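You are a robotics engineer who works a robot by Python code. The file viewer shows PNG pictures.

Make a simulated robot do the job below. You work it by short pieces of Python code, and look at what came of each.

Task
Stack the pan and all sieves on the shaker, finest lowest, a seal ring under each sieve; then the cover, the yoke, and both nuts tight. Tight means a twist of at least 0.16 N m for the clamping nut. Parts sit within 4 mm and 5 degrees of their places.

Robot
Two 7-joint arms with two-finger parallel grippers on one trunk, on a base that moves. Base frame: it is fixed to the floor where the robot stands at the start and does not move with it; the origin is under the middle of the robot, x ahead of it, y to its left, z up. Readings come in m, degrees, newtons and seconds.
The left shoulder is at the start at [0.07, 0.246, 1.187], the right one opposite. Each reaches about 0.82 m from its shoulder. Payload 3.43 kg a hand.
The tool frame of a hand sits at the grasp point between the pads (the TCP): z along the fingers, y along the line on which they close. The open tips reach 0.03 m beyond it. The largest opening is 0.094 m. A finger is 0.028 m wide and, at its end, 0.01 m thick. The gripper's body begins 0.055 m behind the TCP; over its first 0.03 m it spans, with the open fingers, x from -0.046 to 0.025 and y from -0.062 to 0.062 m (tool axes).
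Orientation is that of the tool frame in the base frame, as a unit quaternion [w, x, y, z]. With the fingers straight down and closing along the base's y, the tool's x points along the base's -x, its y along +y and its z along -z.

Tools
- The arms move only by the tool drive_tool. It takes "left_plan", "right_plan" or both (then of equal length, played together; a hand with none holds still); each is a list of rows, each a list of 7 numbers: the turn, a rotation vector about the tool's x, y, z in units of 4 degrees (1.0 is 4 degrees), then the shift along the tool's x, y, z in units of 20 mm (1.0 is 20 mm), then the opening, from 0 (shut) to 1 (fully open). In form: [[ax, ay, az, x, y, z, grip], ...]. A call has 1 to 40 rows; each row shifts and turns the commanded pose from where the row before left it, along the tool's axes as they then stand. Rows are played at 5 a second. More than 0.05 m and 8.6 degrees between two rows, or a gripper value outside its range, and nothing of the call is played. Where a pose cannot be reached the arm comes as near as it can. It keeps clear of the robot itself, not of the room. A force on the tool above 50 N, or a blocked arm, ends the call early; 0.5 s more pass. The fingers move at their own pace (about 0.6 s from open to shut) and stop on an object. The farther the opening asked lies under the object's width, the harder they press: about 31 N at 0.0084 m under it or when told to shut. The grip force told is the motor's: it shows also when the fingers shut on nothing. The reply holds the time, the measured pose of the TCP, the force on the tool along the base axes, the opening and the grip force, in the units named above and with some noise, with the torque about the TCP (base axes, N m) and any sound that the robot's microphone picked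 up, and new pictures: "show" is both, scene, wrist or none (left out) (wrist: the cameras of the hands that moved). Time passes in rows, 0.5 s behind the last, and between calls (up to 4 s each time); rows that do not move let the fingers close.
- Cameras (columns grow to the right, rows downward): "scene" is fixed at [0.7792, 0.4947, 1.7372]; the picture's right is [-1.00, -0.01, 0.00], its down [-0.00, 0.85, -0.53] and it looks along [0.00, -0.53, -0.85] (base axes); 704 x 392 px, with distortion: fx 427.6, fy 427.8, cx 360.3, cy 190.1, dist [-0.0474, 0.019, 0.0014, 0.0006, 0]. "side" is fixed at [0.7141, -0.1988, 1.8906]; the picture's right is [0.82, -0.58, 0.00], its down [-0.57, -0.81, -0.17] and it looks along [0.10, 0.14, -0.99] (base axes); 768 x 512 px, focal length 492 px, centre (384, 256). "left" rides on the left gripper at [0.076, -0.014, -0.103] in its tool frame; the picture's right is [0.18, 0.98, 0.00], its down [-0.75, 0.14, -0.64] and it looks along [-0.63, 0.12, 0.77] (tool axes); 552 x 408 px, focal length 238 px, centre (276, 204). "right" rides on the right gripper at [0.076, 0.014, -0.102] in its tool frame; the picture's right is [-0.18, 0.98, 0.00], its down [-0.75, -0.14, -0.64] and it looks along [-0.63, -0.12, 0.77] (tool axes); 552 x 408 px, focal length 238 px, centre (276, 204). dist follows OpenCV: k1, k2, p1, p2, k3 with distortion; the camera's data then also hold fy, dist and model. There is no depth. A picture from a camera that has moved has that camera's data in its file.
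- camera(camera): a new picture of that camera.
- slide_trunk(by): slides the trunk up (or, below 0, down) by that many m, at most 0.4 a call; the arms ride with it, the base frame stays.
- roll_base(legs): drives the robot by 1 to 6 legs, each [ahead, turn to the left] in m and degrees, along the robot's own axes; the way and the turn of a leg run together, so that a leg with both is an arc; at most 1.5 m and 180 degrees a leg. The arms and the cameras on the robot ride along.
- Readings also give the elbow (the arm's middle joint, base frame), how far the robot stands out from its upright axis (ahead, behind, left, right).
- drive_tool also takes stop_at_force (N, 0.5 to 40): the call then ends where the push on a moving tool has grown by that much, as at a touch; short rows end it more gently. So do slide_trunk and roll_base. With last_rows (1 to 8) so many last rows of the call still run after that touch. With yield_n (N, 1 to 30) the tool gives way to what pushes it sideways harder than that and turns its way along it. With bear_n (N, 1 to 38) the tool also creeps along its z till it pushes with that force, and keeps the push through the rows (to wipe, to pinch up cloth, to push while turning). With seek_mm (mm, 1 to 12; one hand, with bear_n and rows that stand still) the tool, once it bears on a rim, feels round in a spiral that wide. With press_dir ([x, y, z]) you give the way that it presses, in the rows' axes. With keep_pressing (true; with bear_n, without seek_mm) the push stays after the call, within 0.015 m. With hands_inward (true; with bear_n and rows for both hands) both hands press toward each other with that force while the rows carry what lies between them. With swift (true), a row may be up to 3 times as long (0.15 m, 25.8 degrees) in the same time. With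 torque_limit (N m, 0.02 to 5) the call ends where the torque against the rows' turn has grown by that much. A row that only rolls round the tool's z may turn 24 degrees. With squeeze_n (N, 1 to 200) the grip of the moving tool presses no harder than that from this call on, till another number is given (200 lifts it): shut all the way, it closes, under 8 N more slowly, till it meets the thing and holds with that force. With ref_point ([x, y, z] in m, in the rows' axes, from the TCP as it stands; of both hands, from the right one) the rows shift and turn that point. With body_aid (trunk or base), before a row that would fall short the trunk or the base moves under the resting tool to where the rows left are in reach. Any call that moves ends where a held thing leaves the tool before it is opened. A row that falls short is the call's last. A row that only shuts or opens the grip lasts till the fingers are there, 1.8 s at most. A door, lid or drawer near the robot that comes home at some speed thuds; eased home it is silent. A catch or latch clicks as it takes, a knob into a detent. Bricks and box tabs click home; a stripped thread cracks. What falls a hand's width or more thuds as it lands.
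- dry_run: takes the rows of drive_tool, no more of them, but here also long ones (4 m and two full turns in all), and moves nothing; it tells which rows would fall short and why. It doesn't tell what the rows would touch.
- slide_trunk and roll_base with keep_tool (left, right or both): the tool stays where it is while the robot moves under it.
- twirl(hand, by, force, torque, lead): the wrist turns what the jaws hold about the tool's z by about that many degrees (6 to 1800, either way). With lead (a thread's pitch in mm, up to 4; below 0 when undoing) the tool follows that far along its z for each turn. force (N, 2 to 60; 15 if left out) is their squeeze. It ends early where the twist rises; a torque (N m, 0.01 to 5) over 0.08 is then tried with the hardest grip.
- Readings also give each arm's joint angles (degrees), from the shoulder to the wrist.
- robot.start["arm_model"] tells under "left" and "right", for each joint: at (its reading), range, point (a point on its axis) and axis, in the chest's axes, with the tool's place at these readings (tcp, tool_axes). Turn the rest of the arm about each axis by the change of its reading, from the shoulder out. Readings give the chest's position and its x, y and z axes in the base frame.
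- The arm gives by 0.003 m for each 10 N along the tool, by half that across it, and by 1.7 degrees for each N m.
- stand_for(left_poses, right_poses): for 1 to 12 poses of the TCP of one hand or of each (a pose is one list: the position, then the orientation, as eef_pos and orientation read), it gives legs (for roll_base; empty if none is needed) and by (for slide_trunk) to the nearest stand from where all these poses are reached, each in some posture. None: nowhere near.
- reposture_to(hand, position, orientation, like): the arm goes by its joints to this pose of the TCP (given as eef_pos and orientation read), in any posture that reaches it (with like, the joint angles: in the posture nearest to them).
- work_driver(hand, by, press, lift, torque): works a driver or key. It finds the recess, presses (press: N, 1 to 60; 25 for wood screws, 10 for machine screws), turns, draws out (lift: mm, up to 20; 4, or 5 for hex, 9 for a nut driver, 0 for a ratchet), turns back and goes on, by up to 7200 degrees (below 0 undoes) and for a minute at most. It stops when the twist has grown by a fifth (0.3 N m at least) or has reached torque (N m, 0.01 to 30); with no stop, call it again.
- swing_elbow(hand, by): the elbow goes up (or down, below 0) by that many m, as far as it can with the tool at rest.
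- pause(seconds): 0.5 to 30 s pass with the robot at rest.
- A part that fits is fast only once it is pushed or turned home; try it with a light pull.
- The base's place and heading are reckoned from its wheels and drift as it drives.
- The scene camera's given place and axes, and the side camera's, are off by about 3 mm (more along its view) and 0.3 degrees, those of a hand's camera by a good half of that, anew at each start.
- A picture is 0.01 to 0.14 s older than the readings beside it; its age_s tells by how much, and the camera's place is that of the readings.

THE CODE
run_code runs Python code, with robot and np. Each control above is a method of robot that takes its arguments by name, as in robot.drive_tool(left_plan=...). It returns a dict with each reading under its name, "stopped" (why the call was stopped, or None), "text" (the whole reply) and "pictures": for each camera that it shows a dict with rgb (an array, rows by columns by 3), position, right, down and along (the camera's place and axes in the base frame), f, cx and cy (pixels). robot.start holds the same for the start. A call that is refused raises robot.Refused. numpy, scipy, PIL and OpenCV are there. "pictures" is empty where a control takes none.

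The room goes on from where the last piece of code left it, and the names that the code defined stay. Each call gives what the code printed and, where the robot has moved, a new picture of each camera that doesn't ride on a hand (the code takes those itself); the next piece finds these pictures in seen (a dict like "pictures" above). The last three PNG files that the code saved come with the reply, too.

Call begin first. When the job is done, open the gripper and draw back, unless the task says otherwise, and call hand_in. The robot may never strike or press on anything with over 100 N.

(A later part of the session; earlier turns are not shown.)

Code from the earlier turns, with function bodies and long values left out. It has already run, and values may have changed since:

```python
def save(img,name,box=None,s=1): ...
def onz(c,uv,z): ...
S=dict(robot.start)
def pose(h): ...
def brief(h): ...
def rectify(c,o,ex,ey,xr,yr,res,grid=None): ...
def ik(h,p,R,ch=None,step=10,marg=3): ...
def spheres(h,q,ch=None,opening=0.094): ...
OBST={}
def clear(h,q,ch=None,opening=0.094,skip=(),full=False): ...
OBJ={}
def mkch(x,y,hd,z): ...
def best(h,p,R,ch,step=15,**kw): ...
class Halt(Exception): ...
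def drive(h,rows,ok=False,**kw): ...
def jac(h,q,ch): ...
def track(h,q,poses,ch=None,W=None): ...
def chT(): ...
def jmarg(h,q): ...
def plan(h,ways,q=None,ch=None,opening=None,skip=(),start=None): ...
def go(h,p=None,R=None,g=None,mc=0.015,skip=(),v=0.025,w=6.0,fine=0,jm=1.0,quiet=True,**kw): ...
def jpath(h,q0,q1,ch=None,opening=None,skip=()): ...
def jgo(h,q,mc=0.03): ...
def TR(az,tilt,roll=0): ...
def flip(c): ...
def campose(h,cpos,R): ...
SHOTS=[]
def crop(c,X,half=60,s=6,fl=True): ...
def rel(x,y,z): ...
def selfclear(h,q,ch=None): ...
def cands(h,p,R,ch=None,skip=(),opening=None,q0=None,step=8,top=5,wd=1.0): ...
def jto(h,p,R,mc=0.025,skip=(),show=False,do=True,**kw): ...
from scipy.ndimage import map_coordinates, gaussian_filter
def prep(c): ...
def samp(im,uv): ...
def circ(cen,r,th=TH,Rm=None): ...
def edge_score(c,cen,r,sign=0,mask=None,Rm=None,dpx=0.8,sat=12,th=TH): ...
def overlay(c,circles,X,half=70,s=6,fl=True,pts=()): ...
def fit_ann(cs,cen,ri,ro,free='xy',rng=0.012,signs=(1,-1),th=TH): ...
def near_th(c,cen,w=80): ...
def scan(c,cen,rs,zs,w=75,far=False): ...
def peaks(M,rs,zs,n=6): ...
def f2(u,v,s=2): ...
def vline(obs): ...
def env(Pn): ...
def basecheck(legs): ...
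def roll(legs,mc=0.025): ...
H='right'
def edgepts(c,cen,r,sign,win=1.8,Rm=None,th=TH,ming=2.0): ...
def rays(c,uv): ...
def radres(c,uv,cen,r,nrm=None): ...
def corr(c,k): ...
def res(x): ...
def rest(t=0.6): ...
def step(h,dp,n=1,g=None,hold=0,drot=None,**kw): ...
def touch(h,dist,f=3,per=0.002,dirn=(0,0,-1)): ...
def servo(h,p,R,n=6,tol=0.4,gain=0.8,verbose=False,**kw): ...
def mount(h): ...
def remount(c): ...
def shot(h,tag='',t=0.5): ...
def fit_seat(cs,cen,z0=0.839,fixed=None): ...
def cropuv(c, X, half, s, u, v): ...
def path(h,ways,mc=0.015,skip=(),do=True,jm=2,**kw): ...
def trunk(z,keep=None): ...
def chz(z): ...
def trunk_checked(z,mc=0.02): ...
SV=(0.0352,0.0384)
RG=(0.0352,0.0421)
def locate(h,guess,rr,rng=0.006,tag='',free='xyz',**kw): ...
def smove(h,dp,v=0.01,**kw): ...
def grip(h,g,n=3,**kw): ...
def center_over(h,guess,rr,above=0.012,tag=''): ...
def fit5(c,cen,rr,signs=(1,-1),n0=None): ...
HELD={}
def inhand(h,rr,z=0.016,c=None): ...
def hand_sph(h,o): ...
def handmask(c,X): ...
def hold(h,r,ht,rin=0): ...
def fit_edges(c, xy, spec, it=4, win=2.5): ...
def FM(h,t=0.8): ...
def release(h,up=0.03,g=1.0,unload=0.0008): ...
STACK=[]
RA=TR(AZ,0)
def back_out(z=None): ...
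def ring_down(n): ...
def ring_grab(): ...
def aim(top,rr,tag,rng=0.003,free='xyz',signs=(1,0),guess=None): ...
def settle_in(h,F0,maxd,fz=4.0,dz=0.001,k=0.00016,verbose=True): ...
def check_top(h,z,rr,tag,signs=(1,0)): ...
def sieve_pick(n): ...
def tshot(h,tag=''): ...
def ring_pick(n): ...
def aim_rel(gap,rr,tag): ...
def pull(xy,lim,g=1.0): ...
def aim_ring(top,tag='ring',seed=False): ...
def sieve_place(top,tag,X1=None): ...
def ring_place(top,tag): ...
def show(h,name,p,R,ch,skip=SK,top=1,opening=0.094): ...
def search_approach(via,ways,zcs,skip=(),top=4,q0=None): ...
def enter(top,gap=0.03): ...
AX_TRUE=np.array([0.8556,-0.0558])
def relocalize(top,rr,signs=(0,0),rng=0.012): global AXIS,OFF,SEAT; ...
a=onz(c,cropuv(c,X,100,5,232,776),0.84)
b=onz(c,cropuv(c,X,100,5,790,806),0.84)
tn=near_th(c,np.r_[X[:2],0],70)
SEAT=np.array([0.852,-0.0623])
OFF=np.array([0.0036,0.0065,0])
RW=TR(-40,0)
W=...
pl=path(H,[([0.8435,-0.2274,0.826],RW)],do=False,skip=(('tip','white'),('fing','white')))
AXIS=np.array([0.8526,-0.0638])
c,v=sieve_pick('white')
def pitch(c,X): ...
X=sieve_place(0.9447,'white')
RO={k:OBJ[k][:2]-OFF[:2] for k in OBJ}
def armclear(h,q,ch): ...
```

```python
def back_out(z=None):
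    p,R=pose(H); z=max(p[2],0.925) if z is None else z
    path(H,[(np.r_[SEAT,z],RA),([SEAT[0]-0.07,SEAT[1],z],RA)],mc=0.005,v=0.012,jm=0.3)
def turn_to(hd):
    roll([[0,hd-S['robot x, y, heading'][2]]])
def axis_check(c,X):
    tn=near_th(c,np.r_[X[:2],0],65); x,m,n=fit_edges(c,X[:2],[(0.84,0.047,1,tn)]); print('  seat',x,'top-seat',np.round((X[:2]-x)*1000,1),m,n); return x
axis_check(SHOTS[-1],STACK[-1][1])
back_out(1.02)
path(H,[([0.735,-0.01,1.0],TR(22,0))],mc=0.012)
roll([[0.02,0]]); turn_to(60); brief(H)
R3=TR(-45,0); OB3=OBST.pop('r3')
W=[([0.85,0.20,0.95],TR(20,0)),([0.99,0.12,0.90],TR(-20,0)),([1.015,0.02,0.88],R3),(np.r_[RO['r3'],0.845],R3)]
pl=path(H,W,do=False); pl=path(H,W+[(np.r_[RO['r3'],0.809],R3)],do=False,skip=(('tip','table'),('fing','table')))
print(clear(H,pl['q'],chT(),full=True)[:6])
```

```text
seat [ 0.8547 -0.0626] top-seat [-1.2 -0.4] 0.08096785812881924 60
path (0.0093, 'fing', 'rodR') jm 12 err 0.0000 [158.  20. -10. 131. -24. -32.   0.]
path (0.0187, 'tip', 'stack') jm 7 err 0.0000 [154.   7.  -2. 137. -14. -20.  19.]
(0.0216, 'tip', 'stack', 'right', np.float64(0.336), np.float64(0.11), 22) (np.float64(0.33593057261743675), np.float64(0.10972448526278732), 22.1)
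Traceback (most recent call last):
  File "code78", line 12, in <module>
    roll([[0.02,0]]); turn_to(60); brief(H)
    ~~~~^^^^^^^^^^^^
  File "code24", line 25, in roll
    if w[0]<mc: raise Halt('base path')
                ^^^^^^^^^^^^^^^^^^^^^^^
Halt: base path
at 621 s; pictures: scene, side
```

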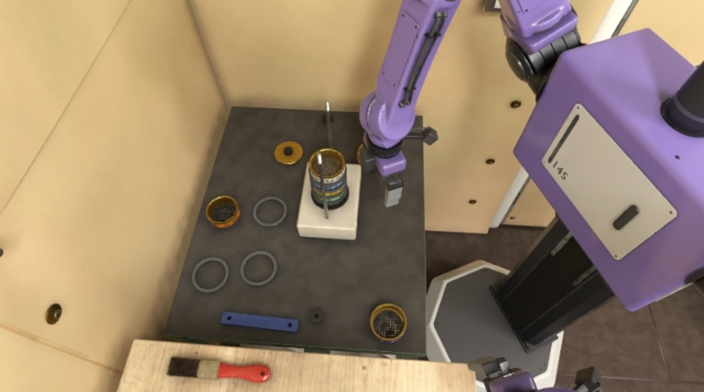

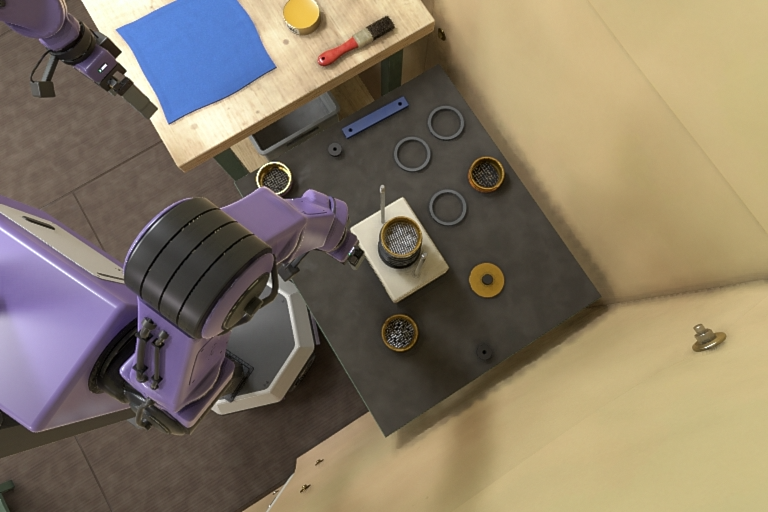

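```python
path(H,[([0.72,0.03,1.0],TR(22,0))],mc=0.012)
roll([[0.018,0]]); turn_to(60); brief(H)
R3=TR(-45,0); OBST.pop('r3',None)
W=[([0.85,0.20,0.95],TR(20,0)),([0.99,0.12,0.90],TR(-20,0)),([1.015,0.02,0.88],R3),(np.r_[RO['r3'],0.845],R3)]
pl=path(H,W,do=False); pl=path(H,W+[(np.r_[RO['r3'],0.809],R3)],do=False,skip=(('tip','table'),('fing','table')))
print(clear(H,pl['q'],chT(),full=True)[:6])
```

```text
path (0.0479, 'tip', 'stack') jm 7 err 0.0000 [153.   2.   6. 137. -10. -20.  24.]
(0.0508, 'tip', 'stack', 'right', np.float64(0.334), np.float64(0.109), 22) (np.float64(0.3340775153556931), np.float64(0.10897203673650858), 22.1)
None [0.329, 0.1051, 22.2] [0.3315, 0.1095, 1.2545]
(0.0658, 'tip', 'stack', 'right', np.float64(0.329), np.float64(0.105), 26) (np.float64(0.329), np.float64(0.1051), 60.00000000000001)
None [0.3285, 0.1078, 60.5] [0.3299, 0.1075, 1.2544]
right p [0.6954 0.3031 0.9995] F [-0.8, 0.2, 0.3] M [-0.03, 0.0, 0.01] open 0.094 gf 0.0 q [153.6, 2.3, 5.5, 137.1, -10.0, -19.8, 23.2] el [0.6638, 0.1822, 1.5047] stop None
path (0.0296, 'tip', 'orange') jm 7 err 0.0000 [139.  61. -48.  88.  12. -27.  36.]
path (0.0245, 'fing', 'orange') jm 7 err 0.0000 [129.  66. -38.  83.   9. -25.  38.]
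[(-0.001, 'tip', 'table'), (0.0245, 'fing', 'orange'), (0.0332, 'fing', 'shaker'), (0.0387, 'fore', 'rodL'), (0.0606, 'fing', 'stack'), (0.0632, 'fing', 'r6')]
at 626 s; pictures: scene, side
```

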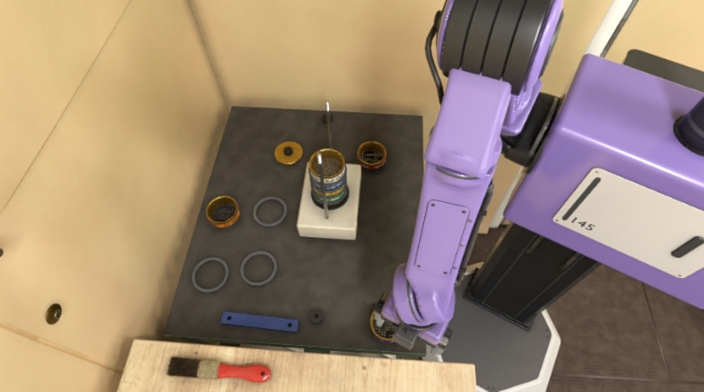

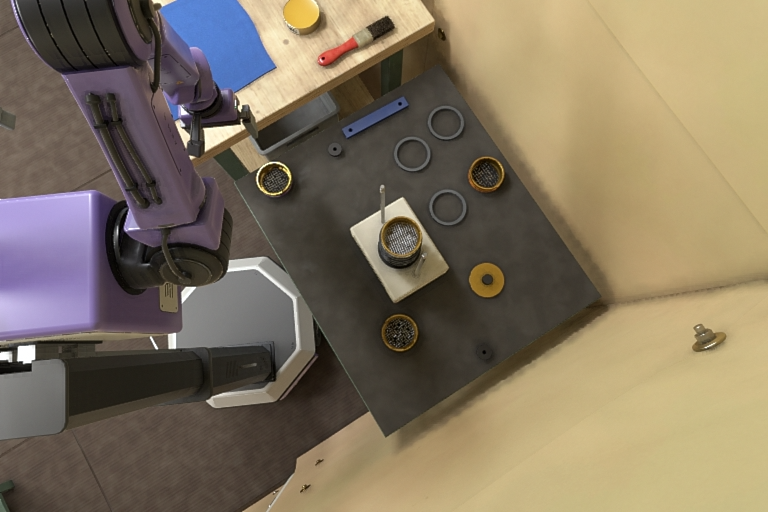

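```python
path(H,W,mc=0.02,v=0.02); brief(H)
c,v=ring_pick('r3'); save(overlay(c,[(v,RG[0]),(v,RG[1])],v,100,4),'c.png')
HOME60=([0.70,0.29,1.0],TR(60,0))
path(H,[([1.015,0.02,0.88],R3),([0.99,0.12,0.90],TR(-20,0)),([0.85,0.20,0.95],TR(20,0)),HOME60],mc=0.018,v=0.02); brief(H)
```

```text
path (0.0296, 'tip', 'orange') jm 7 err 0.0000 [139.  61. -48.  88.  12. -27.  36.]
right p [ 1.0088 -0.0417  0.8453] F [-0.5, -0.4, -0.2] M [0.03, 0.01, -0.02] open 0.094 gf 0.1 q [137.6, 60.8, -47.2, 88.1, 14.8, -26.7, 34.3] el [0.8542, 0.0011, 1.3321] stop None
 locate r3 [ 1.0087 -0.0432  0.7867] rel [ -0.1  -1.4 -58.6] score 0.577 240
 locate r3 [ 1.0079 -0.0447  0.7871] rel [  0.5   1.  -41.3] score 0.57 240
 locate r3 [ 1.0085 -0.0436  0.7867] rel [  0.2   0.1 -40.1] score 0.541 240
STOPPED: stopped in row 6 (right hand): the force on the tool changed by as much as was asked; the commanded pose now lies on the row's line, as far along as the tool got
right p [ 1.0101 -0.0425  0.8096] F [0.3, 0.1, -0.2] M [-0.04, 0.01, -0.01] open 0.094 gf 0.1 q [129.7, 66.2, -38.6, 83.1, 9.6, -25.1, 37.3] el [0.8601, -0.0061, 1.3003] stop None
 locate r3 [ 1.0101 -0.043   0.7857] rel [ -0.   -0.6 -23.9] score 0.542 240
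 pre [-0.4 -0.4 23.9]
right p [ 1.0091 -0.0423  0.8096] F [0.4, 0.9, 0.2] M [0.03, -0.01, 0.0] open 0.0838 gf 12.1 q [129.7, 66.2, -38.6, 83.0, 9.7, -25.3, 37.3] el [0.8574, -0.0092, 1.2991] stop None
 opening 0.0838
path (0.0315, 'held', 'orange') jm 5 err 0.0000 [155.   3.   3. 139. -10. -19.  21.]
right p [0.7015 0.2906 0.9983] F [-0.4, 0.1, -0.4] M [0.04, 0.0, -0.03] open 0.0838 gf 12.5 q [154.2, 3.4, 3.6, 138.5, -11.6, -19.5, 22.8] el [0.6685, 0.1731, 1.5026] stop None
at 658 s; pictures: scene, side, c.png
```

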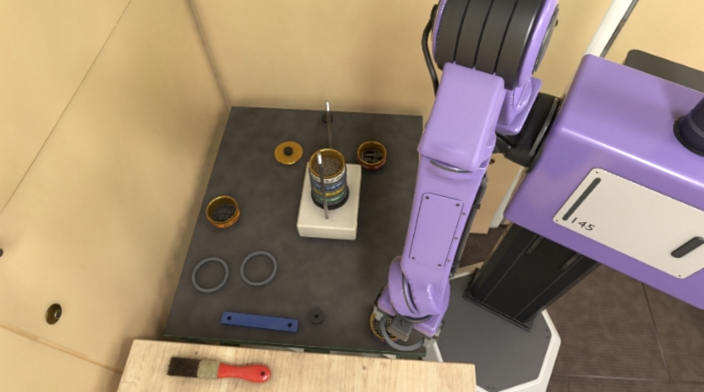

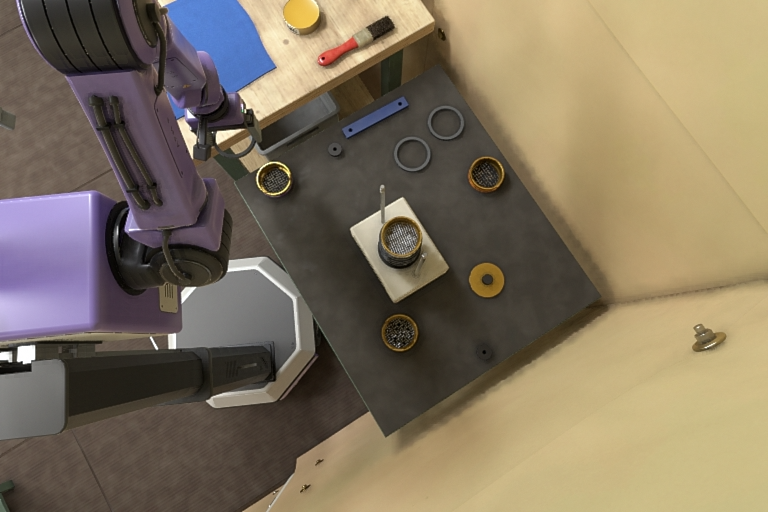

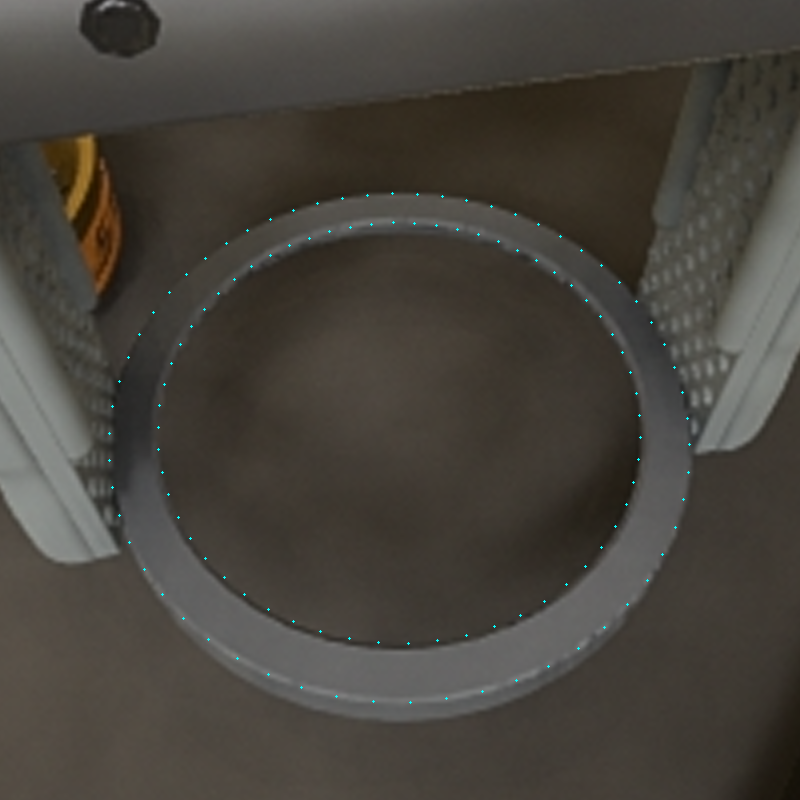

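```python
def refind(top,rr,signs):
    global SEAT,AXIS,OFF
    zl=top+0.03+HELD['t'][2]+HELD['ht']
    path(H,[([SEAT[0]-0.10,SEAT[1]+0.03,zl],RA),([SEAT[0]-0.065,SEAT[1],zl],TR(20,0))],mc=0.012,v=0.018,jm=0.5)
    c=tshot(H,'refind'); v,s,n=fit_ann([c],np.r_[SEAT,top],rr[0],rr[1],'xy',0.009,signs=signs); print(' refind',v[:3],s,n,'shift',np.round((v[:2]-SEAT)*1000,1))
    save(overlay(c,[(v[:3],rr[0]),(v[:3],rr[1])],v[:3],100,4),'c.png')
    if s<0.35 or n<40: raise Halt('refind')
    d=v[:2]-SEAT; SEAT=SEAT+d; AXIS=SEAT.copy(); OFF[:2]-=d; OBST['stack']=(SEAT+OFF[:2],0.0425,0.84,top)
turn_to(20); brief(H)
refind(0.9685,SV,(1,0))
X=ring_place(0.9685,'white'); axis_check(SHOTS[-1],X); brief(H)
```

```text
(0.0529, 'tip', 'stack', 'right', np.float64(0.328), np.float64(0.108), 20) (np.float64(0.3285), np.float64(0.1078), 20.000000000000007)
None [0.3313, 0.1094, 19.5] [0.3288, 0.1088, 1.2533]
right p [0.7285 0.0002 0.9978] F [0.3, 0.2, 0.1] M [0.0, 0.0, 0.01] open 0.0838 gf 12.1 q [154.4, 2.8, 3.7, 138.8, -11.7, -19.0, 23.0] el [0.6265, -0.0651, 1.5022] stop None
path (0.0295, 'held', 'stack') jm 5 err 0.0000 [159.  15.  -9. 131. -14. -32.  14.]
 refind [ 0.8534 -0.0628  0.9685] 0.614 141 shift [ 1.4 -0.5]
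path (0.013, 'body', 'rodR') jm 11 err 0.0000 [154.  23.  -5. 117. -19. -44.  -1.]
 aim white [ 0.8519 -0.0637  0.9704] score 0.61 176 err [-1.8 -0.2] gap 39.3
 aim_rel [ 0.8534 -0.0629  0.9702] score 0.588 123 err [ 0.1 -0.6]
   z1.0036 [ 0.  0. -1.] F[ 1.1 -1.  -0.8]
   z1.0016 [ 0.  0. -2.] F[ 0.7  0.  -0.4]
   z0.9995 [ 0.  0. -3.] F[ 0.1 -0.5  1.2]
   z0.9990 [ 0.  0. -4.] F[ 0.   0.  -0.8]
   z0.9984 [ 0.  0. -5.] F[-0.3  0.1 -1.2]
   z0.9969 [ 0.  0. -6.] F[ 1.  -0.2  0.4]
   z0.9956 [ 0.  0. -7.] F[-0.1 -0.2 -0.1]
   z0.9950 [ 0.  0. -8.] F[-0.3 -0.2 -0.1]
   z0.9949 [ 0.  0. -9.] F[0.  0.3 0.4]
   z0.9948 [  0.   0. -10.] F[ 0.  -0.5  4.2] [-0.01, 0.02, 0.03]
ring top [ 0.8531 -0.0619  0.9704] sunk 9.0
 locate ring [ 0.853  -0.0626  0.9713] rel [ -0.2  -0.4 -44.9] score 0.412 240
  5dof [ 0.8531 -0.0625  0.9711] tilt [ 0.6 -0.2] res 0.22 208
  seat [ 0.8548 -0.0613] top-seat [-1.8 -1.3] 0.08989603445740471 60
right p [ 0.8532 -0.0622  1.0162] F [-0.3, -0.5, -0.2] M [-0.01, -0.01, 0.0] open 0.0937 gf 0.2 q [149.7, 22.4, -4.6, 116.7, -21.3, -38.8, -1.3] el [0.6643, -0.1535, 1.4669] stop None
at 684 s; pictures: scene, side, c.png, a.png, b.png
```

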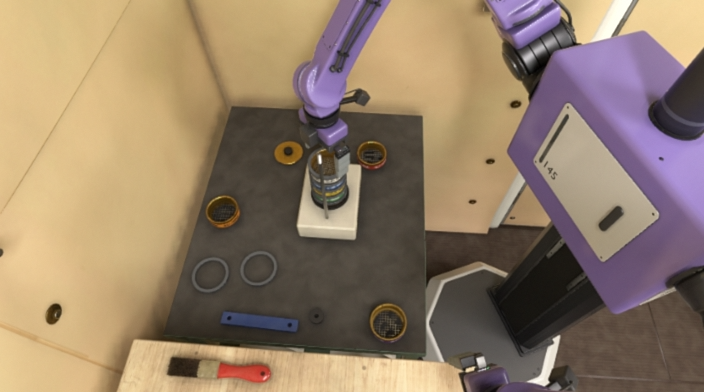

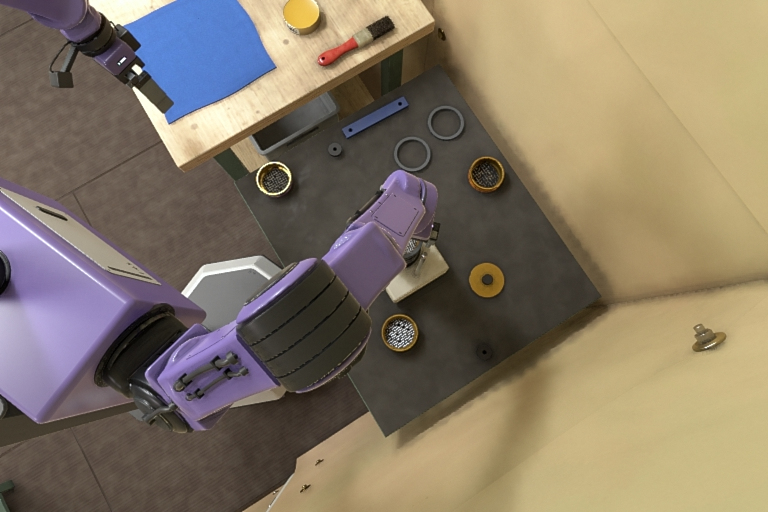

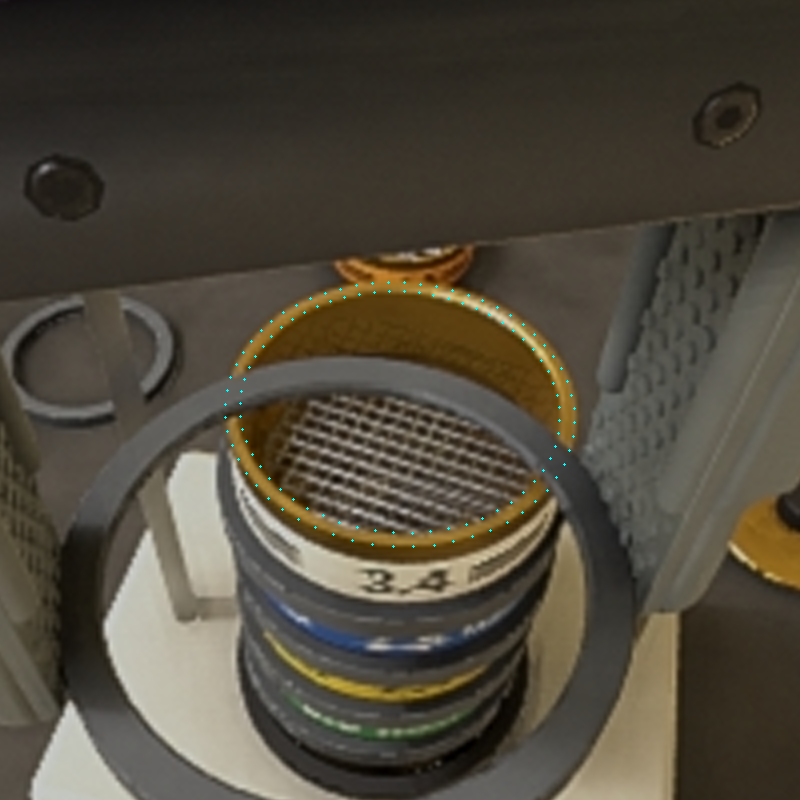

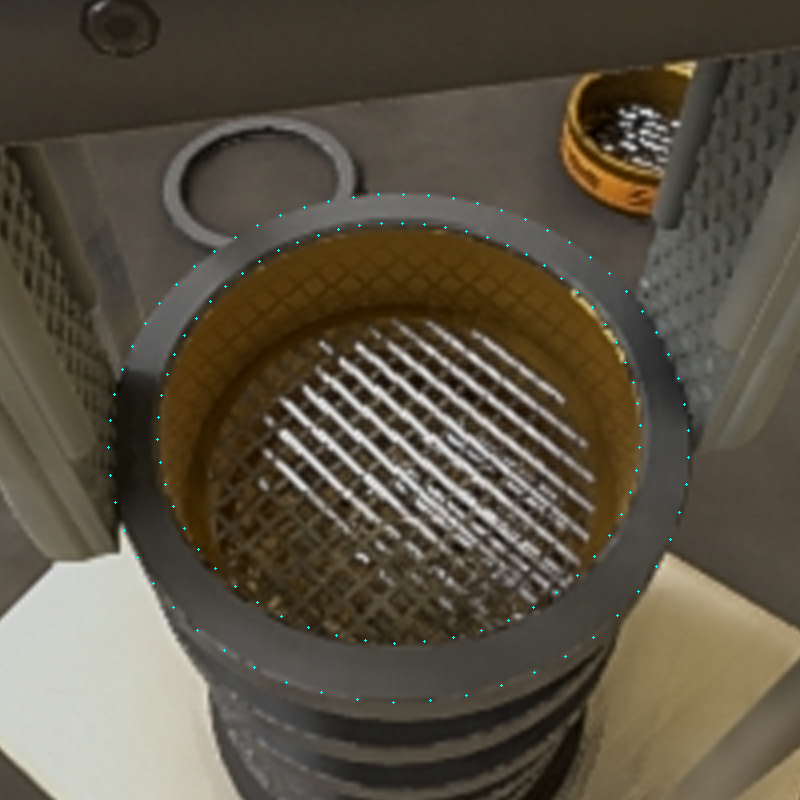

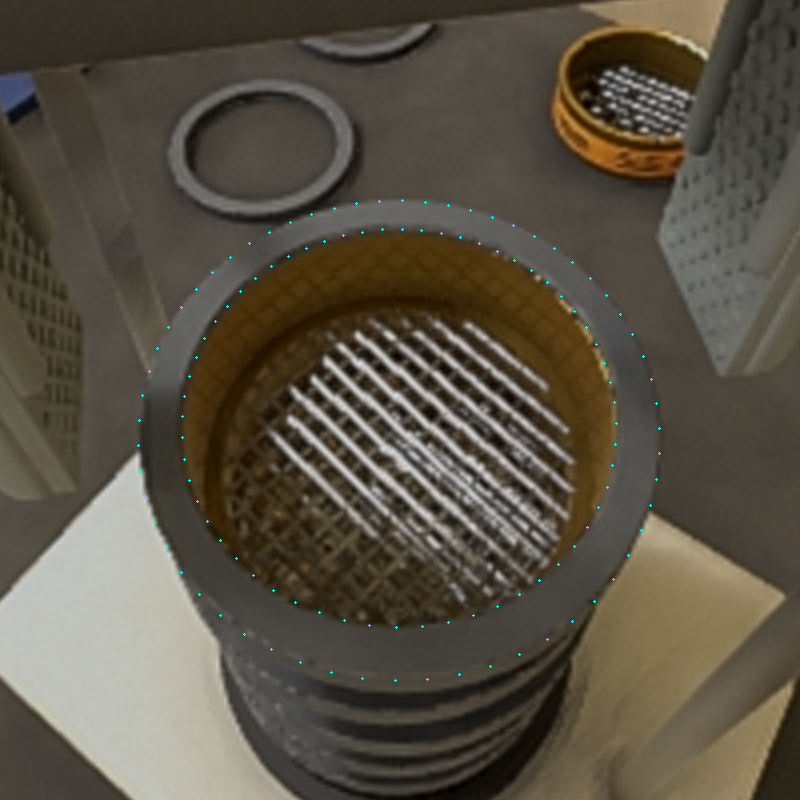

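```python
AXIS=SEAT+[0.0003,-0.0003]
back_out(1.025)
RR=TR(55,0); pr=OBJ['red'][:2]-OFF[:2]
path(H,[([0.755,-0.10,1.015],TR(30,0)),([0.745,-0.20,0.94],RR),(np.r_[pr,0.866],RR)],mc=0.012)
c,v=sieve_pick('red')
cc=[s for s in SHOTS if s['tag']=='red' and s['pose'][0][2]<0.83][-1]; p,R=cc['pose']; print('mesh pitch %.2f mm'%pitch(cc,p+R@[0,0,0.016]))
path(H,[([0.745,-0.20,0.96],RR),([0.755,-0.11,1.035],TR(30,0))],mc=0.012)
X=sieve_place(0.9708,'red'); axis_check(SHOTS[-1],X); brief(H)
```

```text
path (0.0095, 'fing', 'rodR') jm 11 err 0.0000 [159.  19.  -8. 132. -24. -32.   1.]
path (0.0253, 'tip', 'red') jm 6 err 0.0000 [132.  35. -26. 122. -53.  -2. -24.]
 locate red [ 0.7478 -0.2105  0.8122] rel [ -0.6   0.7 -54.2] score 0.612 240
 locate red [ 0.7482 -0.2108  0.8102] rel [ -0.6   0.6 -43.1] score 0.614 240
 locate red [ 0.749  -0.2103  0.8089] rel [ -0.1  -0.5 -16.1] score 0.6 240
right p [ 0.7493 -0.2099  0.8248] F [-1.3, 0.7, -0.1] M [0.0, -0.03, 0.03] open 0.0774 gf 17.9 q [121.2, 33.9, -21.4, 117.5, -54.1, 3.9, -22.7] el [0.7378, -0.1921, 1.3514] stop None
 inhand tool [ 0.5  0.5 16. ] score 0.496 | 5dof [ 0.7  0.5 15.8] tilt [-0.2  0.2] res 0.15 198 open 0.0774
 pre [ 0.5 -0.2 16.1]
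mesh pitch 4.88 mm
path (0.0295, 'held', 'shaker') jm 2 err 0.0000 [168.  18. -18. 139. -22. -31.   3.]
path (0.0135, 'held', 'stack') jm 4 err 0.0000 [157.  23.  -4. 117. -17. -48.   0.]
 aim [ 0.8518 -0.0631] res 0.22 32 err [-0.2 -0.3] gap 41.4
 aim [ 0.8518 -0.0611] res 0.25 17 err [-0.2  0.8] gap 28.3
 bias [ 0.6141 -0.3359]
   z1.0165 [ 0.  0. -1.] F[-0.5  0.3 -0.2]
   z1.0162 [ 0.  0. -2.] F[ 0.1 -0.8 -0.3]
   z1.0164 [ 0.  0. -3.] F[-0.3 -0.8  0.5]
   z1.0148 [ 0.  0. -4.] F[-0.3  0.2  1.9]
   z1.0138 [ 0.   0.  -4.4] F[ 0.3  0.9 -1. ]
   z1.0130 [ 0.   0.  -5.4] F[-0.5 -0.1 -0.6]
   z1.0125 [ 0.   0.  -6.4] F[ 0.3  0.5 -0.6]
   z1.0114 [ 0.   0.  -7.4] F[-0.1  0.7  0.3]
   z1.0111 [ 0.   0.  -8.4] F[ 0.4 -0.2  0. ]
   z1.0107 [ 0.   0.  -9.4] F[-0.1  0.4  2. ]
   z1.0107 [ 0.   0.  -9.8] F[-0.2  0.3  3.4] [-0.06, -0.06, 0.0]
sieve top [ 0.8545 -0.0597  0.9946]
 locate red [ 0.8542 -0.0614  0.9958] rel [ -0.2   0.5 -43.3] score 0.593 240
  5dof [ 0.8542 -0.0613  0.9958] tilt [-0.1 -0.1] res 0.17 225
  seat [ 0.8556 -0.0623] top-seat [-1.4  0.9] 0.09031414679525757 60
right p [ 0.8544 -0.0619  1.0391] F [0.0, 0.2, -0.1] M [0.05, -0.01, -0.01] open 0.0941 gf 0.1 q [153.5, 22.0, -4.8, 117.0, -18.3, -42.7, -1.7] el [0.6548, -0.155, 1.4825] stop None
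at 727 s; pictures: scene, side, c.png, a.png, b.png
```

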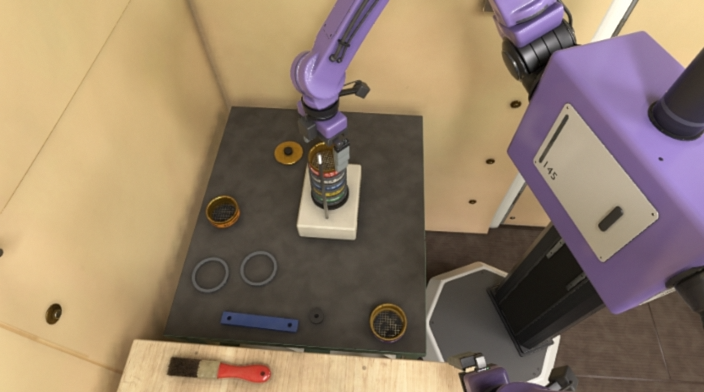

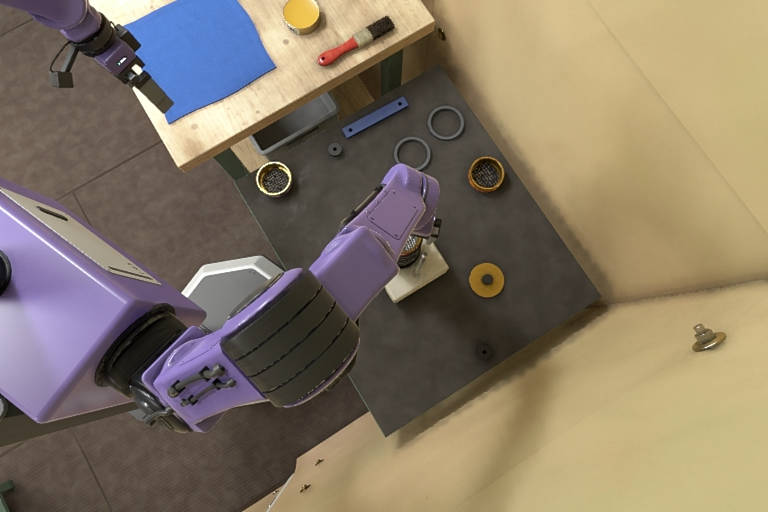

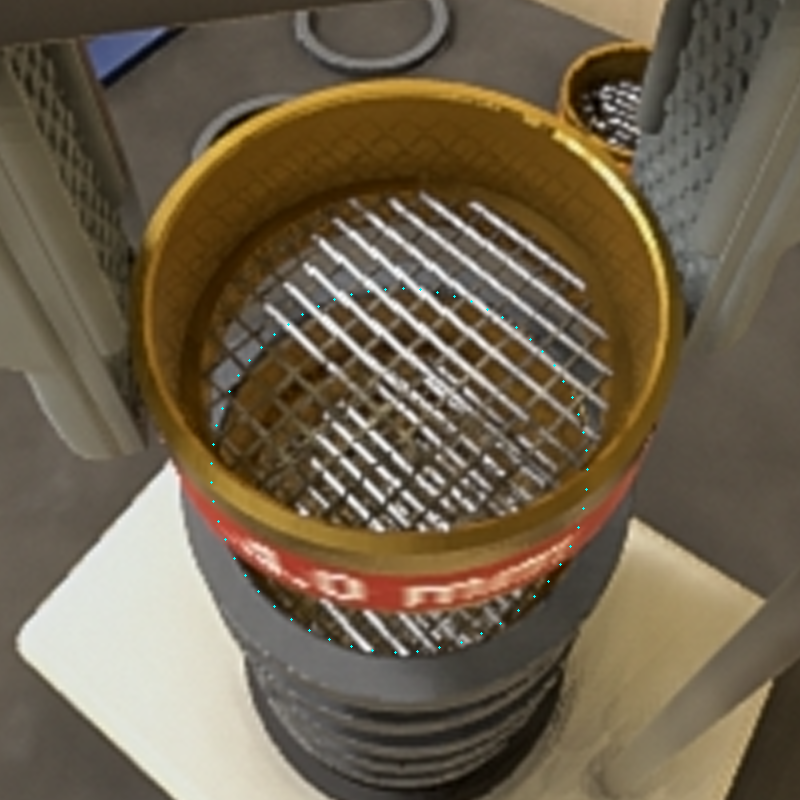

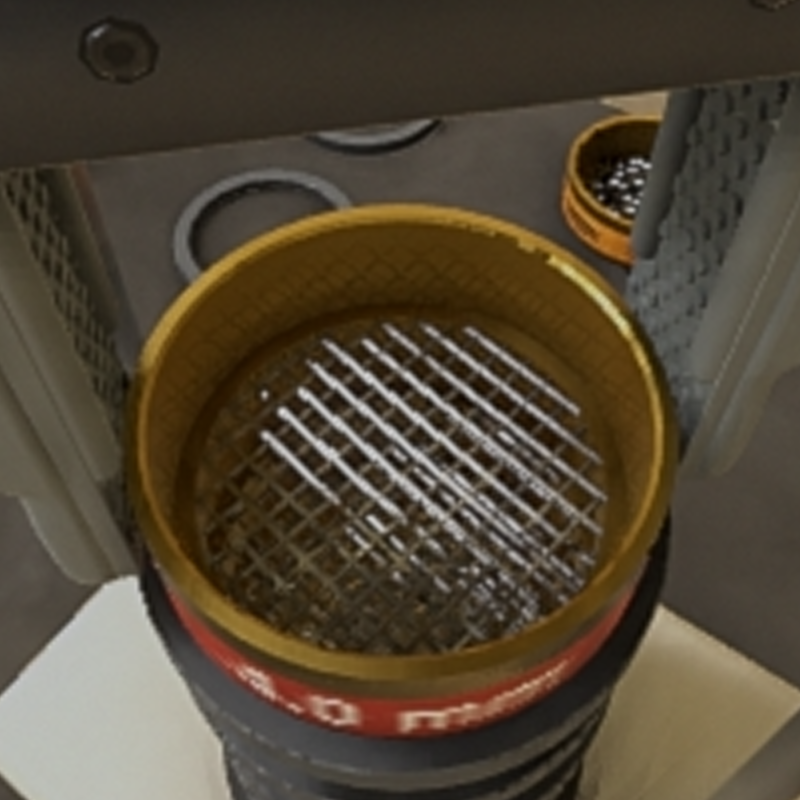

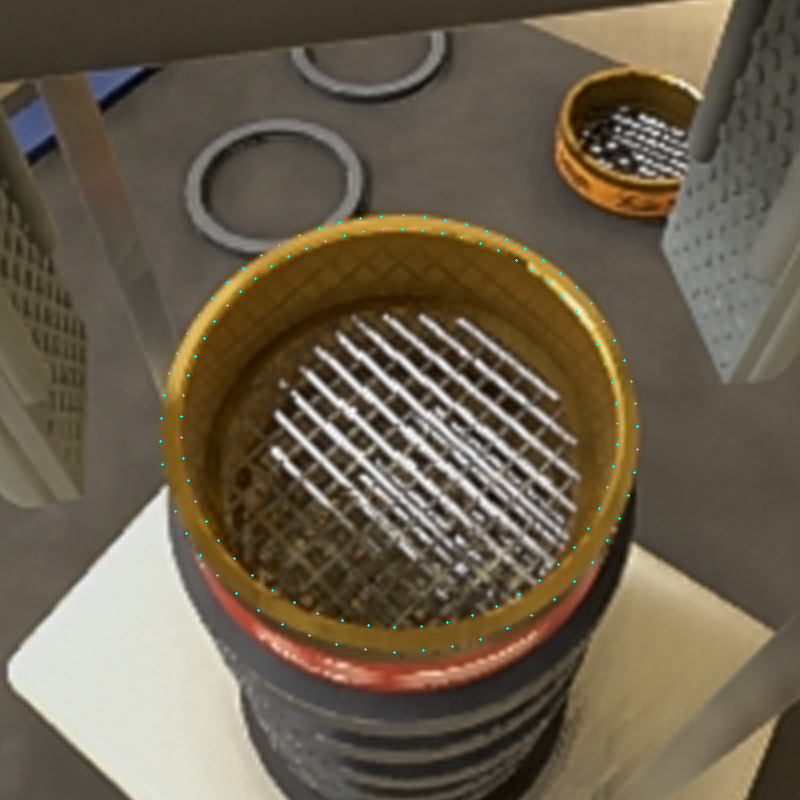

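```python
SEAT=np.array([0.8538,-0.0618]); OFF[:2]=AX_TRUE-SEAT+[0,0.0005]; print(OFF)
def to60(z=1.04):
    path(H,[([0.74,0.0,z-0.02],TR(25,0)),([0.725,0.02,1.0],TR(20,0))],mc=0.012,jm=0.5)
    turn_to(60)
back_out(1.045); to60(); brief(H)
RO={k:OBJ[k][:2]-OFF[:2] for k in OBJ}
R6=TR(0,0)
path(H,[([0.85,0.20,0.95],TR(25,0)),(np.r_[RO['r6'],0.87],R6),(np.r_[RO['r6'],0.845],R6)],mc=0.02,v=0.02)
c,v=ring_pick('r6'); save(overlay(c,[(v,RG[0]),(v,RG[1])],v,100,4),'a.png')
path(H,[([0.85,0.20,0.95],TR(25,0)),HOME60],mc=0.018,v=0.02); turn_to(20); brief(H)
refind(0.995,SV,(1,0))
```

```text
[0.0018 0.0065 0.    ]
path (0.0098, 'fing', 'rodR') jm 7 err 0.0000 [163.  18.  -7. 132. -20. -37.   1.]
path (0.0126, 'tip', 'stack') jm 6 err 0.0000 [154.   1.   7. 138. -10. -20.  24.]
(0.0606, 'fing', 'stack', 'right', np.float64(0.331), np.float64(0.109), 23) (np.float64(0.3313), np.float64(0.1094), 60.000000000000036)
None [0.3306, 0.1081, 59.9] [0.3308, 0.108, 1.2534]
right p [0.6886 0.297  0.9989] F [0.3, -0.1, -0.4] M [0.0, 0.0, 0.01] open 0.0941 gf 0.0 q [154.1, 1.5, 6.8, 137.9, -9.5, -19.5, 23.3] el [0.6582, 0.1716, 1.5017] stop None
path (0.0295, 'tip', 'r6') jm 6 err 0.0000 [123.  50. -22.  87.  -3. -28.  23.]
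 locate r6 [1.0183 0.1093 0.7873] rel [ -1.5  -2.6 -57.6] score 0.545 240
 locate r6 [1.0177 0.1086 0.7868] rel [  0.6   0.3 -40.8] score 0.488 240
STOPPED: stopped in row 6 (right hand): the force on the tool changed by as much as was asked; the commanded pose now lies on the row's line, as far along as the tool got
right p [1.0181 0.1091 0.8102] F [-0.3, 0.8, 0.4] M [-0.05, 0.01, 0.0] open 0.0941 gf 0.2 q [113.4, 51.2, -15.8, 81.9, -0.7, -25.8, 20.4] el [0.8655, 0.0767, 1.2975] stop None
 locate r6 [1.0189 0.1082 0.7862] rel [  0.7  -0.9 -24. ] score 0.504 240
 pre [-0.6 -0.9 24.1]
right p [1.0173 0.1095 0.8122] F [0.0, 0.6, -0.1] M [-0.01, -0.02, 0.06] open 0.0839 gf 12.5 q [113.6, 51.1, -16.0, 81.9, -0.6, -26.0, 20.4] el [0.8631, 0.0779, 1.2977] stop None
 opening 0.0839
path (0.0414, 'held', 'table') jm 6 err 0.0000 [154.   2.   4. 138.  -8. -19.  20.]
(0.0483, 'fing', 'stack', 'right', np.float64(0.331), np.float64(0.108), 20) (np.float64(0.3306), np.float64(0.1081), 19.999999999999982)
None [0.3283, 0.1097, 19.5] [0.3292, 0.1087, 1.254]
right p [0.729  0.0064 1.0009] F [0.3, 0.1, 0.0] M [0.0, 0.03, 0.02] open 0.0839 gf 12.3 q [154.9, 2.1, 3.8, 138.5, -6.1, -19.5, 17.6] el [0.6187, -0.0582, 1.5039] stop None
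path (0.0292, 'held', 'stack') jm 4 err 0.0000 [164.  12.  -9. 131.  -8. -37.  11.]
 refind [ 0.8511 -0.0609  0.995 ] 0.594 150 shift [-2.7  0.9]
at 766 s; pictures: scene, side, a.png, c.png
```

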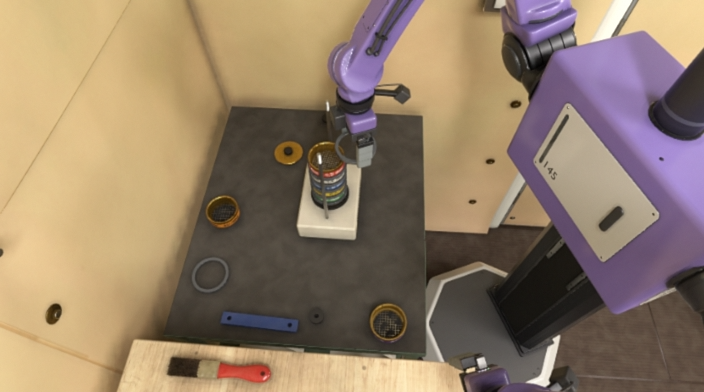

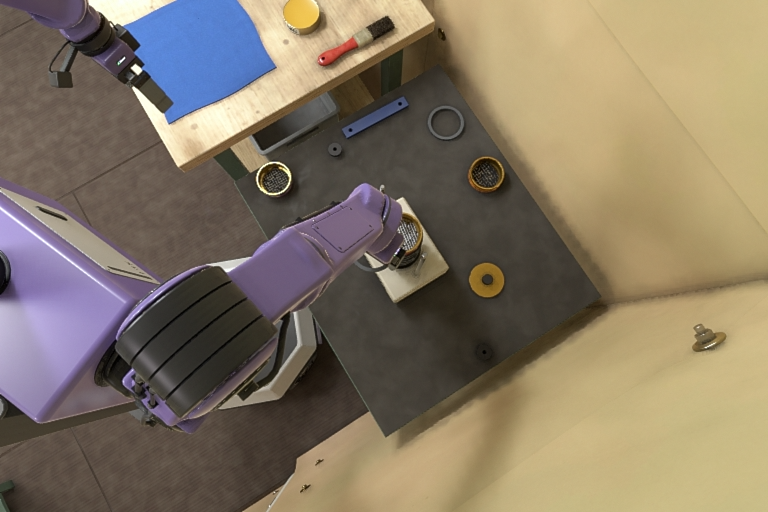

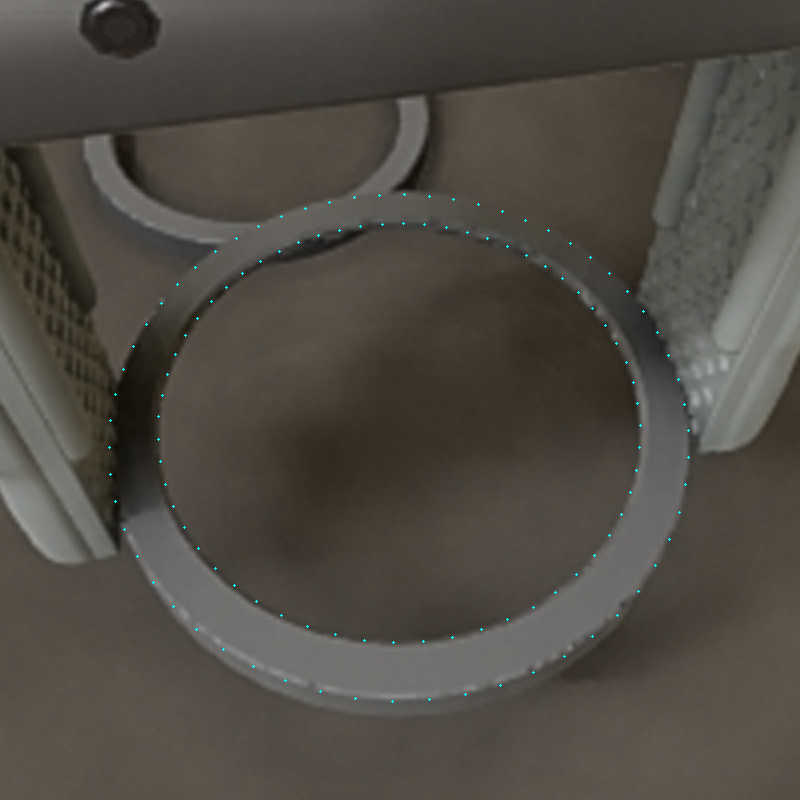

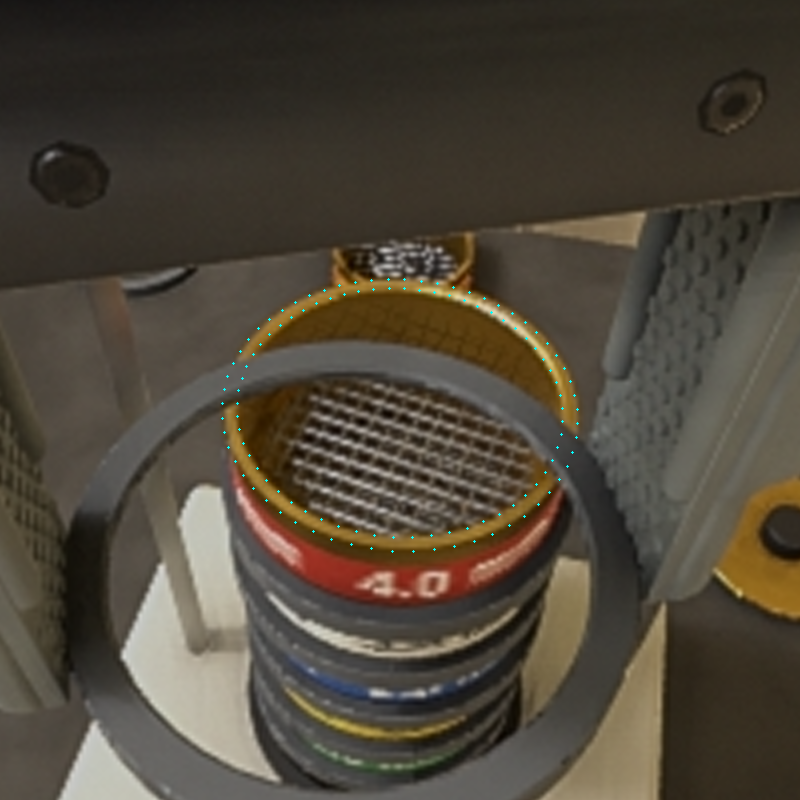

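```python
X=ring_place(0.995,'red'); axis_check(SHOTS[-1],X); brief(H)
SEAT=X[:2].copy(); OFF[:2]=AX_TRUE-SEAT+[-0.0005,0.0005]; OBST['stack']=(SEAT+OFF[:2],0.0425,0.84,X[2])
pp=OBJ['purple'][:2]-OFF[:2]; RP=TR(75,0)
back_out(1.05)
W=[([0.745,0.03,1.02],RA),([0.725,0.20,0.93],RP),(np.r_[pp,0.90],RP),(np.r_[pp,0.866],RP)]
pl=path(H,W+[(np.r_[pp,0.826],RP)],do=False,skip=(('tip','purple'),('fing','purple'))); print(clear(H,pl['q'],chT(),full=True)[:5])
def armarm(qr,ql,ch=None):
    A=spheres('right',qr,ch); B=spheres('left',ql,ch); return min(np.linalg.norm(a[0]-b[0])-a[1]-b[1] for a in A for b in B)
print('arm-arm',armarm(pl['q'],S['left_joint angles']))
```

```text
path (0.0134, 'fing', 'rodR') jm 7 err 0.0000 [158.  20.  -6. 118. -12. -47.  -4.]
 aim red [ 0.8517 -0.0626  0.9953] score 0.557 176 err [ 1.2 -1.2] gap 39.4
 aim_rel [ 0.8509 -0.0621  0.9977] score 0.573 123 err [-0.2  0.2]
   z1.0311 [ 0.  0. -1.] F[-0.4 -0.2 -0.8]
   z1.0279 [ 0.  0. -2.] F[-0.5 -0.8 -0.4]
   z1.0275 [ 0.  0. -3.] F[-0.9 -0.4 -0.2]
   z1.0283 [ 0.  0. -4.] F[ 0.1 -0.2  0. ]
   z1.0251 [ 0.  0. -5.] F[0.  0.7 0.4]
   z1.0248 [ 0.  0. -6.] F[ 0.1 -0.1  1.5]
   z1.0242 [ 0.  0. -7.] F[ 0.9 -0.2  2.6]
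   z1.0239 [ 0.   0.  -7.4] F[ 0.5 -0.5  2.4]
   z1.0237 [ 0.   0.  -7.8] F[ 0.3 -0.8  2.2]
   z1.0236 [ 0.   0.  -8.2] F[ 1.  -0.5  2.2]
   z1.0227 [ 0.   0.  -8.6] F[ 1.1 -0.2 -1. ]
   z1.0226 [ 0.   0.  -9.6] F[0.2 0.2 0.2]
   z1.0207 [  0.    0.  -10.6] F[0.  1.5 0.4]
   z1.0204 [  0.    0.  -11.6] F[-0.1 -0.8  2.2]
   z1.0197 [  0.   0. -12.] F[0.1 0.1 2.9] [-0.07, 0.06, 0.02]
ring top [ 0.8513 -0.0614  0.9949] sunk 11.0
 locate ring [ 0.8517 -0.0609  0.9966] rel [ -0.    0.7 -45.8] score 0.399 240
  5dof [ 0.8516 -0.0609  0.9964] tilt [ 0.4 -0.7] res 0.21 209
  seat [ 0.8549 -0.0616] top-seat [-3.2  0.7] 0.08722873383030724 60
right p [ 0.8517 -0.0616  1.0424] F [-0.4, -0.3, 0.8] M [0.04, 0.0, -0.01] open 0.0941 gf 0.0 q [154.1, 20.1, -6.1, 117.6, -15.1, -42.1, -4.1] el [0.6477, -0.1491, 1.4864] stop None
path (0.0098, 'fing', 'rodR') jm 6 err 0.0001 [164.  16.  -8. 133. -17. -36.  -2.]
path (0.0106, 'tip', 'stack') jm 0 err 0.0000 [110. -23.  21.  91. -30. -25.  13.]
[(0.0066, 'tip', 'purple'), (0.016, 'tip', 'table'), (0.0442, 'box', 'bench'), (0.1718, 'cam', 'shaker'), (0.1802, 'fore', 'rodL')]
arm-arm 0.09374026629270898
at 793 s; pictures: scene, side, a.png, b.png
```

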